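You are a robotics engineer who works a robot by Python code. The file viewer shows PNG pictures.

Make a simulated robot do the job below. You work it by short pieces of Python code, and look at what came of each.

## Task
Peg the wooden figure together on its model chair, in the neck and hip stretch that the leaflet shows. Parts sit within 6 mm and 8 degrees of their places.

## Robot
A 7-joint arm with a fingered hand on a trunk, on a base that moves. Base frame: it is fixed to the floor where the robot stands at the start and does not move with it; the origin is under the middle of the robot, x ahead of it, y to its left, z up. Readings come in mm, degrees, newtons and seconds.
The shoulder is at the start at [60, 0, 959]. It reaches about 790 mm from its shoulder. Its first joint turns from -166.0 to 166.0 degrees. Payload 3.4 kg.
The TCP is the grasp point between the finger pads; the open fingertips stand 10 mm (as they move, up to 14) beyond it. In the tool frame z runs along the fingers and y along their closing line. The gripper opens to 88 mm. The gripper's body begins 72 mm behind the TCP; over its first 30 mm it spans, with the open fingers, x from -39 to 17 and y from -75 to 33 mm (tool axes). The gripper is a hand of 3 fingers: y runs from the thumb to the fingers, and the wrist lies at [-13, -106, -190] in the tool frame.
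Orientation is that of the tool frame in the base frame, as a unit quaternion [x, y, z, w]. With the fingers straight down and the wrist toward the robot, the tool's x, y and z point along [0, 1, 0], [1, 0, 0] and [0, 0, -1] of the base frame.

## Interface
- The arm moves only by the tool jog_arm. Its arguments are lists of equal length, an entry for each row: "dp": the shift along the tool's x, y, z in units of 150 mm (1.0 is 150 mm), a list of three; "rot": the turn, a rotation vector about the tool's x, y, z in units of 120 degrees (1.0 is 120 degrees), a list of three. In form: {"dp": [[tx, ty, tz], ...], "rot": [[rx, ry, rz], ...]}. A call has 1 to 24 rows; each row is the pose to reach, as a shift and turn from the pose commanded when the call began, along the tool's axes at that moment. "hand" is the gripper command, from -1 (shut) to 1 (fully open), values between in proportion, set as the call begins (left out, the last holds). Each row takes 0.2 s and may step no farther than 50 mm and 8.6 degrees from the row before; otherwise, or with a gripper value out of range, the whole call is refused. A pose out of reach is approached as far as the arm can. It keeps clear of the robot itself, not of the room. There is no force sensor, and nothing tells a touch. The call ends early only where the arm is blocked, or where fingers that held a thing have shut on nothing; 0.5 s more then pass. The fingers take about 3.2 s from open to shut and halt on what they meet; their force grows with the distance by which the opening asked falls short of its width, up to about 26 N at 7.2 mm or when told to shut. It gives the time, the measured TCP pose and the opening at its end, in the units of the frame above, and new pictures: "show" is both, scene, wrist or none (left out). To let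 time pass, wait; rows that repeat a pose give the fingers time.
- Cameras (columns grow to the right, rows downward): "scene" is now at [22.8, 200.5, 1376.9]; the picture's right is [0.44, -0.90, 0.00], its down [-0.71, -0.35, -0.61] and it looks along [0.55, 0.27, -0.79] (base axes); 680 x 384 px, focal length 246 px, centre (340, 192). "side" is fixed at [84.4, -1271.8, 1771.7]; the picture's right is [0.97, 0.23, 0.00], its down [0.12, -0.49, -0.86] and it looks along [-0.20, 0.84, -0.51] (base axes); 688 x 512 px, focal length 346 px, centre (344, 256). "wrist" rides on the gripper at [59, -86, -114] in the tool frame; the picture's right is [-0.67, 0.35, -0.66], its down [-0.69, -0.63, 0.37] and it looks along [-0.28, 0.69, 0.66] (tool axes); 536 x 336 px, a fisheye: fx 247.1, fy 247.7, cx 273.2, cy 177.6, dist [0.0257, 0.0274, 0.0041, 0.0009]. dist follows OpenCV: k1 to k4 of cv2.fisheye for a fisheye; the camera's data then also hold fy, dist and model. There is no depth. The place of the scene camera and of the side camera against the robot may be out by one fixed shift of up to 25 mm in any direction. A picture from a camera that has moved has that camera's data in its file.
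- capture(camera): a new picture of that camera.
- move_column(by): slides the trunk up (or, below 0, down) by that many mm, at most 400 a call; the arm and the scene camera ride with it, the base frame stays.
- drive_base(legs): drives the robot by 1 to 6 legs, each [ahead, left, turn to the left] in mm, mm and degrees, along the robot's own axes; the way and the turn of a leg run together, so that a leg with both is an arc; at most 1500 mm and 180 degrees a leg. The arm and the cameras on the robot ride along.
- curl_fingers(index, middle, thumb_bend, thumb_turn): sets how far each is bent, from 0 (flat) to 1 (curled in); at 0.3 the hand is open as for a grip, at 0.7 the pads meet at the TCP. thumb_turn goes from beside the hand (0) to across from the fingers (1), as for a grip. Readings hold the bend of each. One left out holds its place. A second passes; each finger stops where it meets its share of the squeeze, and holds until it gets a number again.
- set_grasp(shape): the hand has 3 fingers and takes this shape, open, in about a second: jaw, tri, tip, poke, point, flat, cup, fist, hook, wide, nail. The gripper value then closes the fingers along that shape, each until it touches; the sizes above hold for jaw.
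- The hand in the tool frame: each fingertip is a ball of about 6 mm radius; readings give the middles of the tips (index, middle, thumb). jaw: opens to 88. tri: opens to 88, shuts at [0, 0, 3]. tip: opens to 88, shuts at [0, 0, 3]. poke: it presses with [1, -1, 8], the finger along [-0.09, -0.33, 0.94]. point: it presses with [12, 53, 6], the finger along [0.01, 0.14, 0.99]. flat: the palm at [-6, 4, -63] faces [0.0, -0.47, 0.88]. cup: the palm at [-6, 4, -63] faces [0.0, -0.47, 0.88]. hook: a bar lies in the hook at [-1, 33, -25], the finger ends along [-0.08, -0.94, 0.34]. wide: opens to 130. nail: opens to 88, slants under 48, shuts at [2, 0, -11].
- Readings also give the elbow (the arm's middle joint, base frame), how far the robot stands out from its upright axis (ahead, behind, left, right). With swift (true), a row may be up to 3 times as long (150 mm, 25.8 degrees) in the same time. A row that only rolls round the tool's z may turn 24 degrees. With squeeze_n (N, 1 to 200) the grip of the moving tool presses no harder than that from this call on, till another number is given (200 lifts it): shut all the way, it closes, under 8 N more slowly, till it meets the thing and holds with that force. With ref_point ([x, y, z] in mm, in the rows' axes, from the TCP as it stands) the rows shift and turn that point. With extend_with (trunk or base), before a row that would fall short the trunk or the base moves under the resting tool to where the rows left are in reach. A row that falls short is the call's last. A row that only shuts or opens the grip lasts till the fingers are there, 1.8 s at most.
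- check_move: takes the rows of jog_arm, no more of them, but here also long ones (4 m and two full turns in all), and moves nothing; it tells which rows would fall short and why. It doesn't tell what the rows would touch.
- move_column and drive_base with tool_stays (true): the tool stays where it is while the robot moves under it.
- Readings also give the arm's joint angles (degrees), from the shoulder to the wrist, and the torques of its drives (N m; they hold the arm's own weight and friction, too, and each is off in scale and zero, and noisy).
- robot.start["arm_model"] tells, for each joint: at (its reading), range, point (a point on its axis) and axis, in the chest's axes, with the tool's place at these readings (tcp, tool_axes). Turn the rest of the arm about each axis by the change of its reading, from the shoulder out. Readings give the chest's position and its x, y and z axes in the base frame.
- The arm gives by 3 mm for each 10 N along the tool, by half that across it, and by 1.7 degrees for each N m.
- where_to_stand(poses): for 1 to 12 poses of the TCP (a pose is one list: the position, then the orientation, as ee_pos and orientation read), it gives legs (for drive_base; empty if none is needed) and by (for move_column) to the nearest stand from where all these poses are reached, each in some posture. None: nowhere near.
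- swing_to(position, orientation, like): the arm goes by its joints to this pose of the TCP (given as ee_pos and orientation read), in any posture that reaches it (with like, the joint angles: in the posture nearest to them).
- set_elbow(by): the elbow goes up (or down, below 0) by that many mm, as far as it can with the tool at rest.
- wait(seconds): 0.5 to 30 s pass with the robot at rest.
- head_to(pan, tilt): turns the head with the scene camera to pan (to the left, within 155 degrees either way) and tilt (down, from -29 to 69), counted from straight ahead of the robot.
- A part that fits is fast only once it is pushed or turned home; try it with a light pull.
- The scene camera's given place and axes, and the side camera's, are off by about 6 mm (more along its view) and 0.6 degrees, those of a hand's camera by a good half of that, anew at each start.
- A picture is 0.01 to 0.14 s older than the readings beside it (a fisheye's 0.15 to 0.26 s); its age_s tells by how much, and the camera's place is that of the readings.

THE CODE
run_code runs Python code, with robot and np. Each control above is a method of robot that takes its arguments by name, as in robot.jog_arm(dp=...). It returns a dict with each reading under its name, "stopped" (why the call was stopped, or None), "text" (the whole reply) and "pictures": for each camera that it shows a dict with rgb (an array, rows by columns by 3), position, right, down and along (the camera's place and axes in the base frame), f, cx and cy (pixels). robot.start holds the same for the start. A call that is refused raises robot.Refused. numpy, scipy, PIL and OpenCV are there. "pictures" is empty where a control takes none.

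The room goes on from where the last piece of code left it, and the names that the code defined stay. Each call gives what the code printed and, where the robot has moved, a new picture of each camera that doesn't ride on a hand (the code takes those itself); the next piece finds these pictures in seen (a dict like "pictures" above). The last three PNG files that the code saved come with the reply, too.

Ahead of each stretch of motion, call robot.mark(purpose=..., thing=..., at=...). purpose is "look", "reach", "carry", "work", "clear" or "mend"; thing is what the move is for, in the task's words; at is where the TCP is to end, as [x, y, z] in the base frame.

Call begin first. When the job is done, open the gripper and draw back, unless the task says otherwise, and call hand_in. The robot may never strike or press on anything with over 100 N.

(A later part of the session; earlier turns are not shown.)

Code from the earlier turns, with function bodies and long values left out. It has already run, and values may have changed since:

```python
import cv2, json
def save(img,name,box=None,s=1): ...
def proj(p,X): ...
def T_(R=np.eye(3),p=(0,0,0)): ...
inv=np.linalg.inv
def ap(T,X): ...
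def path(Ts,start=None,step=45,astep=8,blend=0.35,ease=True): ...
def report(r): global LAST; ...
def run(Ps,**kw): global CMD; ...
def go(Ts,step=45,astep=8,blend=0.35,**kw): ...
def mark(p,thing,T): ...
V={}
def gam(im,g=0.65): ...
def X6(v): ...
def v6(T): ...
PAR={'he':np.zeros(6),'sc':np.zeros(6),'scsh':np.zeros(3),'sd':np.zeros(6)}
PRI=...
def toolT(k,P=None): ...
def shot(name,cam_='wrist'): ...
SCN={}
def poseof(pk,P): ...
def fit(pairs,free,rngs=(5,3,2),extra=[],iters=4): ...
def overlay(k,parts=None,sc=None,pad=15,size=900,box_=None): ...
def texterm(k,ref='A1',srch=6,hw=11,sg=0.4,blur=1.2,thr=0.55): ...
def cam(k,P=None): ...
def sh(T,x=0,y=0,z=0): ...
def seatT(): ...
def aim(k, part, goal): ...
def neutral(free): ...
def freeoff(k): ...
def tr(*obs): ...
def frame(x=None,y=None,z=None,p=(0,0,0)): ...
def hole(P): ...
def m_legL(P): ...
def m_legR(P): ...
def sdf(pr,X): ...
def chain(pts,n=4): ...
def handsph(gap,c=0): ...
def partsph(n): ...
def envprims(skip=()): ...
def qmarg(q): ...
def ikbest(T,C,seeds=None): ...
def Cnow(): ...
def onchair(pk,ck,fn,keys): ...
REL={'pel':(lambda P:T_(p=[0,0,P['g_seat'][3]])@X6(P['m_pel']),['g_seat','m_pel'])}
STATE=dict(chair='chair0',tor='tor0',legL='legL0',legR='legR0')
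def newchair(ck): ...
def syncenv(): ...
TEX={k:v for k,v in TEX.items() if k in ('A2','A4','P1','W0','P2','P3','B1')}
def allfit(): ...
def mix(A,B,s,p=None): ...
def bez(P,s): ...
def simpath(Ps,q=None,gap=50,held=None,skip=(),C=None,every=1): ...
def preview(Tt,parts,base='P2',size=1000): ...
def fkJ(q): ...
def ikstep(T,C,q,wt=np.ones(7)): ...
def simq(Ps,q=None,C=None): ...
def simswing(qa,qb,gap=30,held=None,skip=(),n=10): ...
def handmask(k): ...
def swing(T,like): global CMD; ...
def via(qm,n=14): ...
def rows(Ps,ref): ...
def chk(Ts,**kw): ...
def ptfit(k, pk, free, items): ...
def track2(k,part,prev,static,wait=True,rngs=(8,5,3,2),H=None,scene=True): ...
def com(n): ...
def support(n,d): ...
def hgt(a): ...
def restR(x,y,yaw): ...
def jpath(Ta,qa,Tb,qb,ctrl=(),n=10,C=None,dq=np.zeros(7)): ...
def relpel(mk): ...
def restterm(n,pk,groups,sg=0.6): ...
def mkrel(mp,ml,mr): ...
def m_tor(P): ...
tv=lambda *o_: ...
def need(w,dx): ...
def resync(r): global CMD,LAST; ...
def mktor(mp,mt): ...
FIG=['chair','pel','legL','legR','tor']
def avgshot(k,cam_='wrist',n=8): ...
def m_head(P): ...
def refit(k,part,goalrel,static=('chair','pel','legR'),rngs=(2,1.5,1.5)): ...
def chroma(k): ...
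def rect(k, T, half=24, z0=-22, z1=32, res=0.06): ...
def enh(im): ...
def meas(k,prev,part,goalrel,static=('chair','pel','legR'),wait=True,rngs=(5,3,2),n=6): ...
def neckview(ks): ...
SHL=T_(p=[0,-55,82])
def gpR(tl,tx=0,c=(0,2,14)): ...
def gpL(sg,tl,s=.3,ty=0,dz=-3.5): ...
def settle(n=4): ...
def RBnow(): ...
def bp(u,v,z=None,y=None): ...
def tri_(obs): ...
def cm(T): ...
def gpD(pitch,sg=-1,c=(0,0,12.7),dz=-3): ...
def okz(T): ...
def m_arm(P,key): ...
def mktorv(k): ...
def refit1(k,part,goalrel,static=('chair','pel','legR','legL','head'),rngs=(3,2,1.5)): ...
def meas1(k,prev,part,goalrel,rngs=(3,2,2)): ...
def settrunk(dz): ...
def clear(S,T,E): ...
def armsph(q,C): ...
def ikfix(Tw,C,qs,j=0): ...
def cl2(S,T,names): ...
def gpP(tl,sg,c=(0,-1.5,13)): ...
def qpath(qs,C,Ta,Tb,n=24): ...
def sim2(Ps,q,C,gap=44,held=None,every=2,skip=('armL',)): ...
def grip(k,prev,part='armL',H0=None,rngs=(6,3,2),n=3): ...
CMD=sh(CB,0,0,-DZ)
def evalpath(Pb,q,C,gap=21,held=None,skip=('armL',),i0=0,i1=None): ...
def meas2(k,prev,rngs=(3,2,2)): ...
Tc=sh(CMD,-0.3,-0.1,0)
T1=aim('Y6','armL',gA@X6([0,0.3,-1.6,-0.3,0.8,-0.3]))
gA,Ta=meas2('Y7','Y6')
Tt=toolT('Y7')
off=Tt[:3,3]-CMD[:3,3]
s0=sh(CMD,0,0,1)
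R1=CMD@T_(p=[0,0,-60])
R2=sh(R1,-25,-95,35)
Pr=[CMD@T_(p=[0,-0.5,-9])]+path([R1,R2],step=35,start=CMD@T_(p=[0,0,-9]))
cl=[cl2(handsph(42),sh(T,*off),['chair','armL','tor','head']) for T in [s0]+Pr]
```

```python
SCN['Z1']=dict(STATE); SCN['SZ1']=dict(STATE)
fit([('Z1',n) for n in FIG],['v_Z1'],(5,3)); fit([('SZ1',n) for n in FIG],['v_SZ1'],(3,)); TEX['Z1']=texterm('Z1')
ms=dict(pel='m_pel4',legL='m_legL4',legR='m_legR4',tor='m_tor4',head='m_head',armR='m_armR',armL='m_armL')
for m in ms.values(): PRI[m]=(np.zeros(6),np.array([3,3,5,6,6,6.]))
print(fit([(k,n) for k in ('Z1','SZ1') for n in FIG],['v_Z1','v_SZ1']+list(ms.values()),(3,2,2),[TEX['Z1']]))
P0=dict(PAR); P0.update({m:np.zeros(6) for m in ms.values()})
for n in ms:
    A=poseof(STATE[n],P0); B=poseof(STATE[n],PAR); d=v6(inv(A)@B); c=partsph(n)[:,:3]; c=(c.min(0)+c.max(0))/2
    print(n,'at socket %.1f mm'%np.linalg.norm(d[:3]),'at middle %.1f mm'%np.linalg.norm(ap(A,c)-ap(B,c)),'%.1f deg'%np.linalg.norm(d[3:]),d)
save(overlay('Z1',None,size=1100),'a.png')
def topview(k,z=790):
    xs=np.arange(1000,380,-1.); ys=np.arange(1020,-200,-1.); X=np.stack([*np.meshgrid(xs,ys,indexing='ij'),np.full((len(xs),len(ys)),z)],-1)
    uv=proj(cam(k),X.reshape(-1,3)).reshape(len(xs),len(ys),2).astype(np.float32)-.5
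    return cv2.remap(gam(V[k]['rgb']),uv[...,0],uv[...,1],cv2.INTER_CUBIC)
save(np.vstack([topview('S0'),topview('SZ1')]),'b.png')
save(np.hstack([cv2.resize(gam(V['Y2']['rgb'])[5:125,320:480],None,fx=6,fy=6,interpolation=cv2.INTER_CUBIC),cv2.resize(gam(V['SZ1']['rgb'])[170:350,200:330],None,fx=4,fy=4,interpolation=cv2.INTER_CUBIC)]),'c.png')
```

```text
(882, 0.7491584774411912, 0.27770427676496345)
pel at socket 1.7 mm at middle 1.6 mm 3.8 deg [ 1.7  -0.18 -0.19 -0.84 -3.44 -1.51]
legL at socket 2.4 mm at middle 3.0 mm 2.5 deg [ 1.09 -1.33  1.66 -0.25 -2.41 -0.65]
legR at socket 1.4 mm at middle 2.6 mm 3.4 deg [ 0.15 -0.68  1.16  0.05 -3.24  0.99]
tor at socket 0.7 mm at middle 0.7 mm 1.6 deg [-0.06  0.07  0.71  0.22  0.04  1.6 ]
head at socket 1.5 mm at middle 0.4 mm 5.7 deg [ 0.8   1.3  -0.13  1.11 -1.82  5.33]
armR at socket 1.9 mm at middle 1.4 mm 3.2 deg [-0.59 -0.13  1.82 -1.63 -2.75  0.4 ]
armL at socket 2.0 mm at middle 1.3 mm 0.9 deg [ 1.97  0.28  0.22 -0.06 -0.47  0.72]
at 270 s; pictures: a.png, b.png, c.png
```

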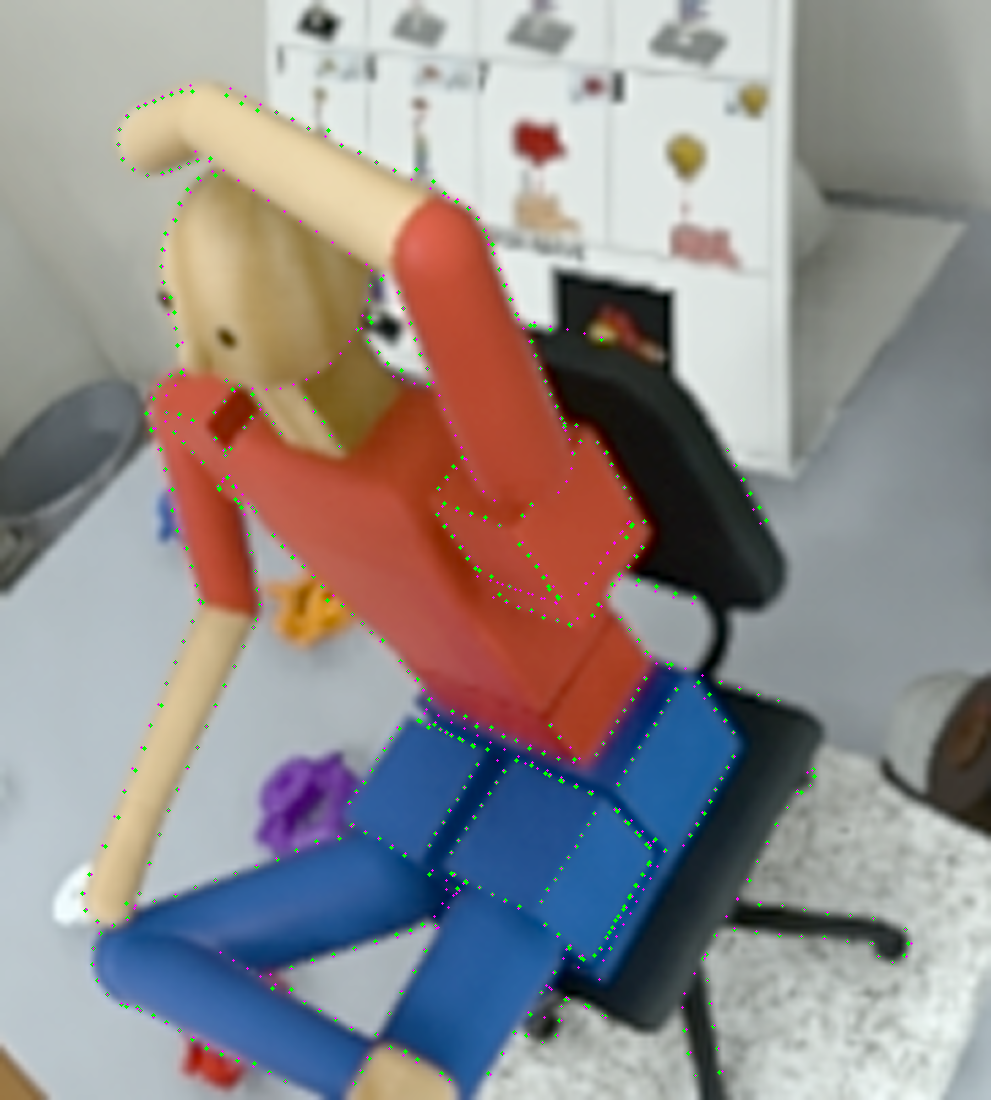

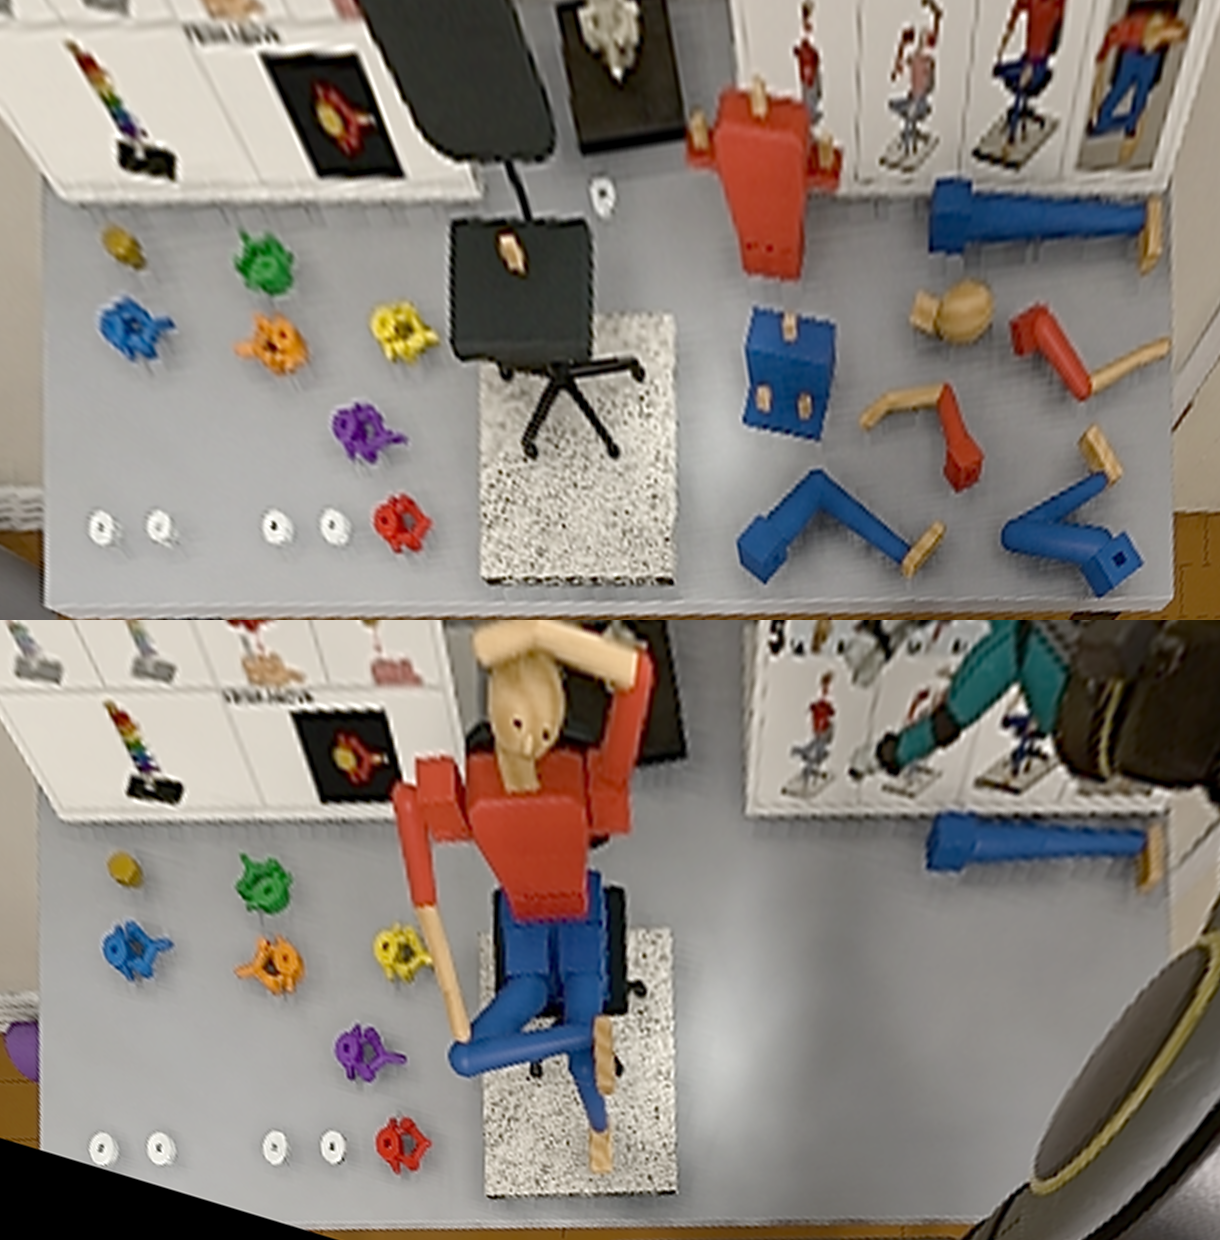

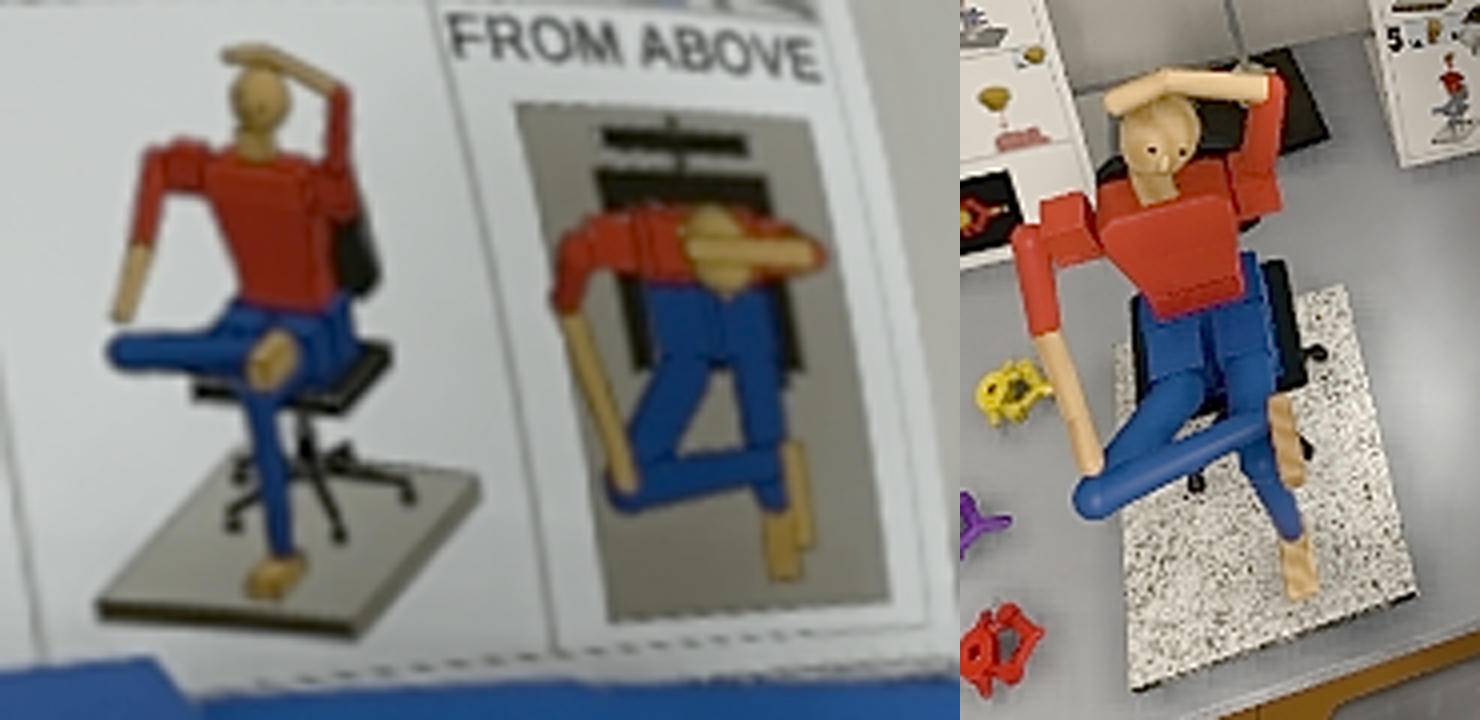

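```python
R3=sh(CMD,-15,-70,10)
print(cl2(handsph(88),R3,['room','plat',FIG]))
if chk([R3]):
    mark('clear','wooden figure',R3)
    r=go([R3],step=14,hand=1)
```

```text
[306.8, 250.9, 174.9]
3 rows: every row is in reach
t 271.4 stopped None pos [ 580.33  171.9  1120.6 ] err [-1.31  0.29  2.13  0.02 -0.19 -0.33] gap 81.8 
 q [58.1, 0.9, 17.5, 121.3, -113.5, -73.3, 127.5] tq [-0.2, -4.18, -0.32, -6.24, 0.64, -0.3, 0.0] 
 tips [[5.5, 49.0, 1.1], [-8.7, 49.4, 4.3], [-0.9, -50.1, 1.8]] elbow [ 261.73  187.61 1358.6 ]
at 271 s; pictures: scene, side
```

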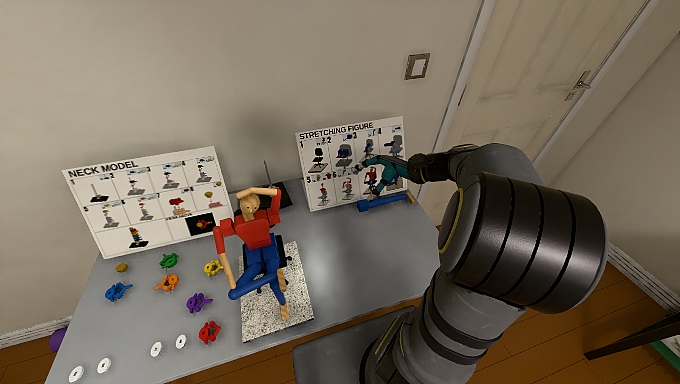

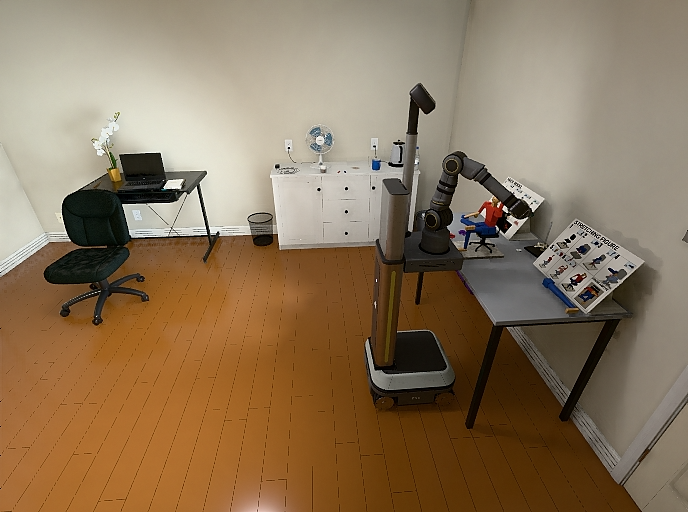

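Request:
hand_in()

```text
Handed in.
```

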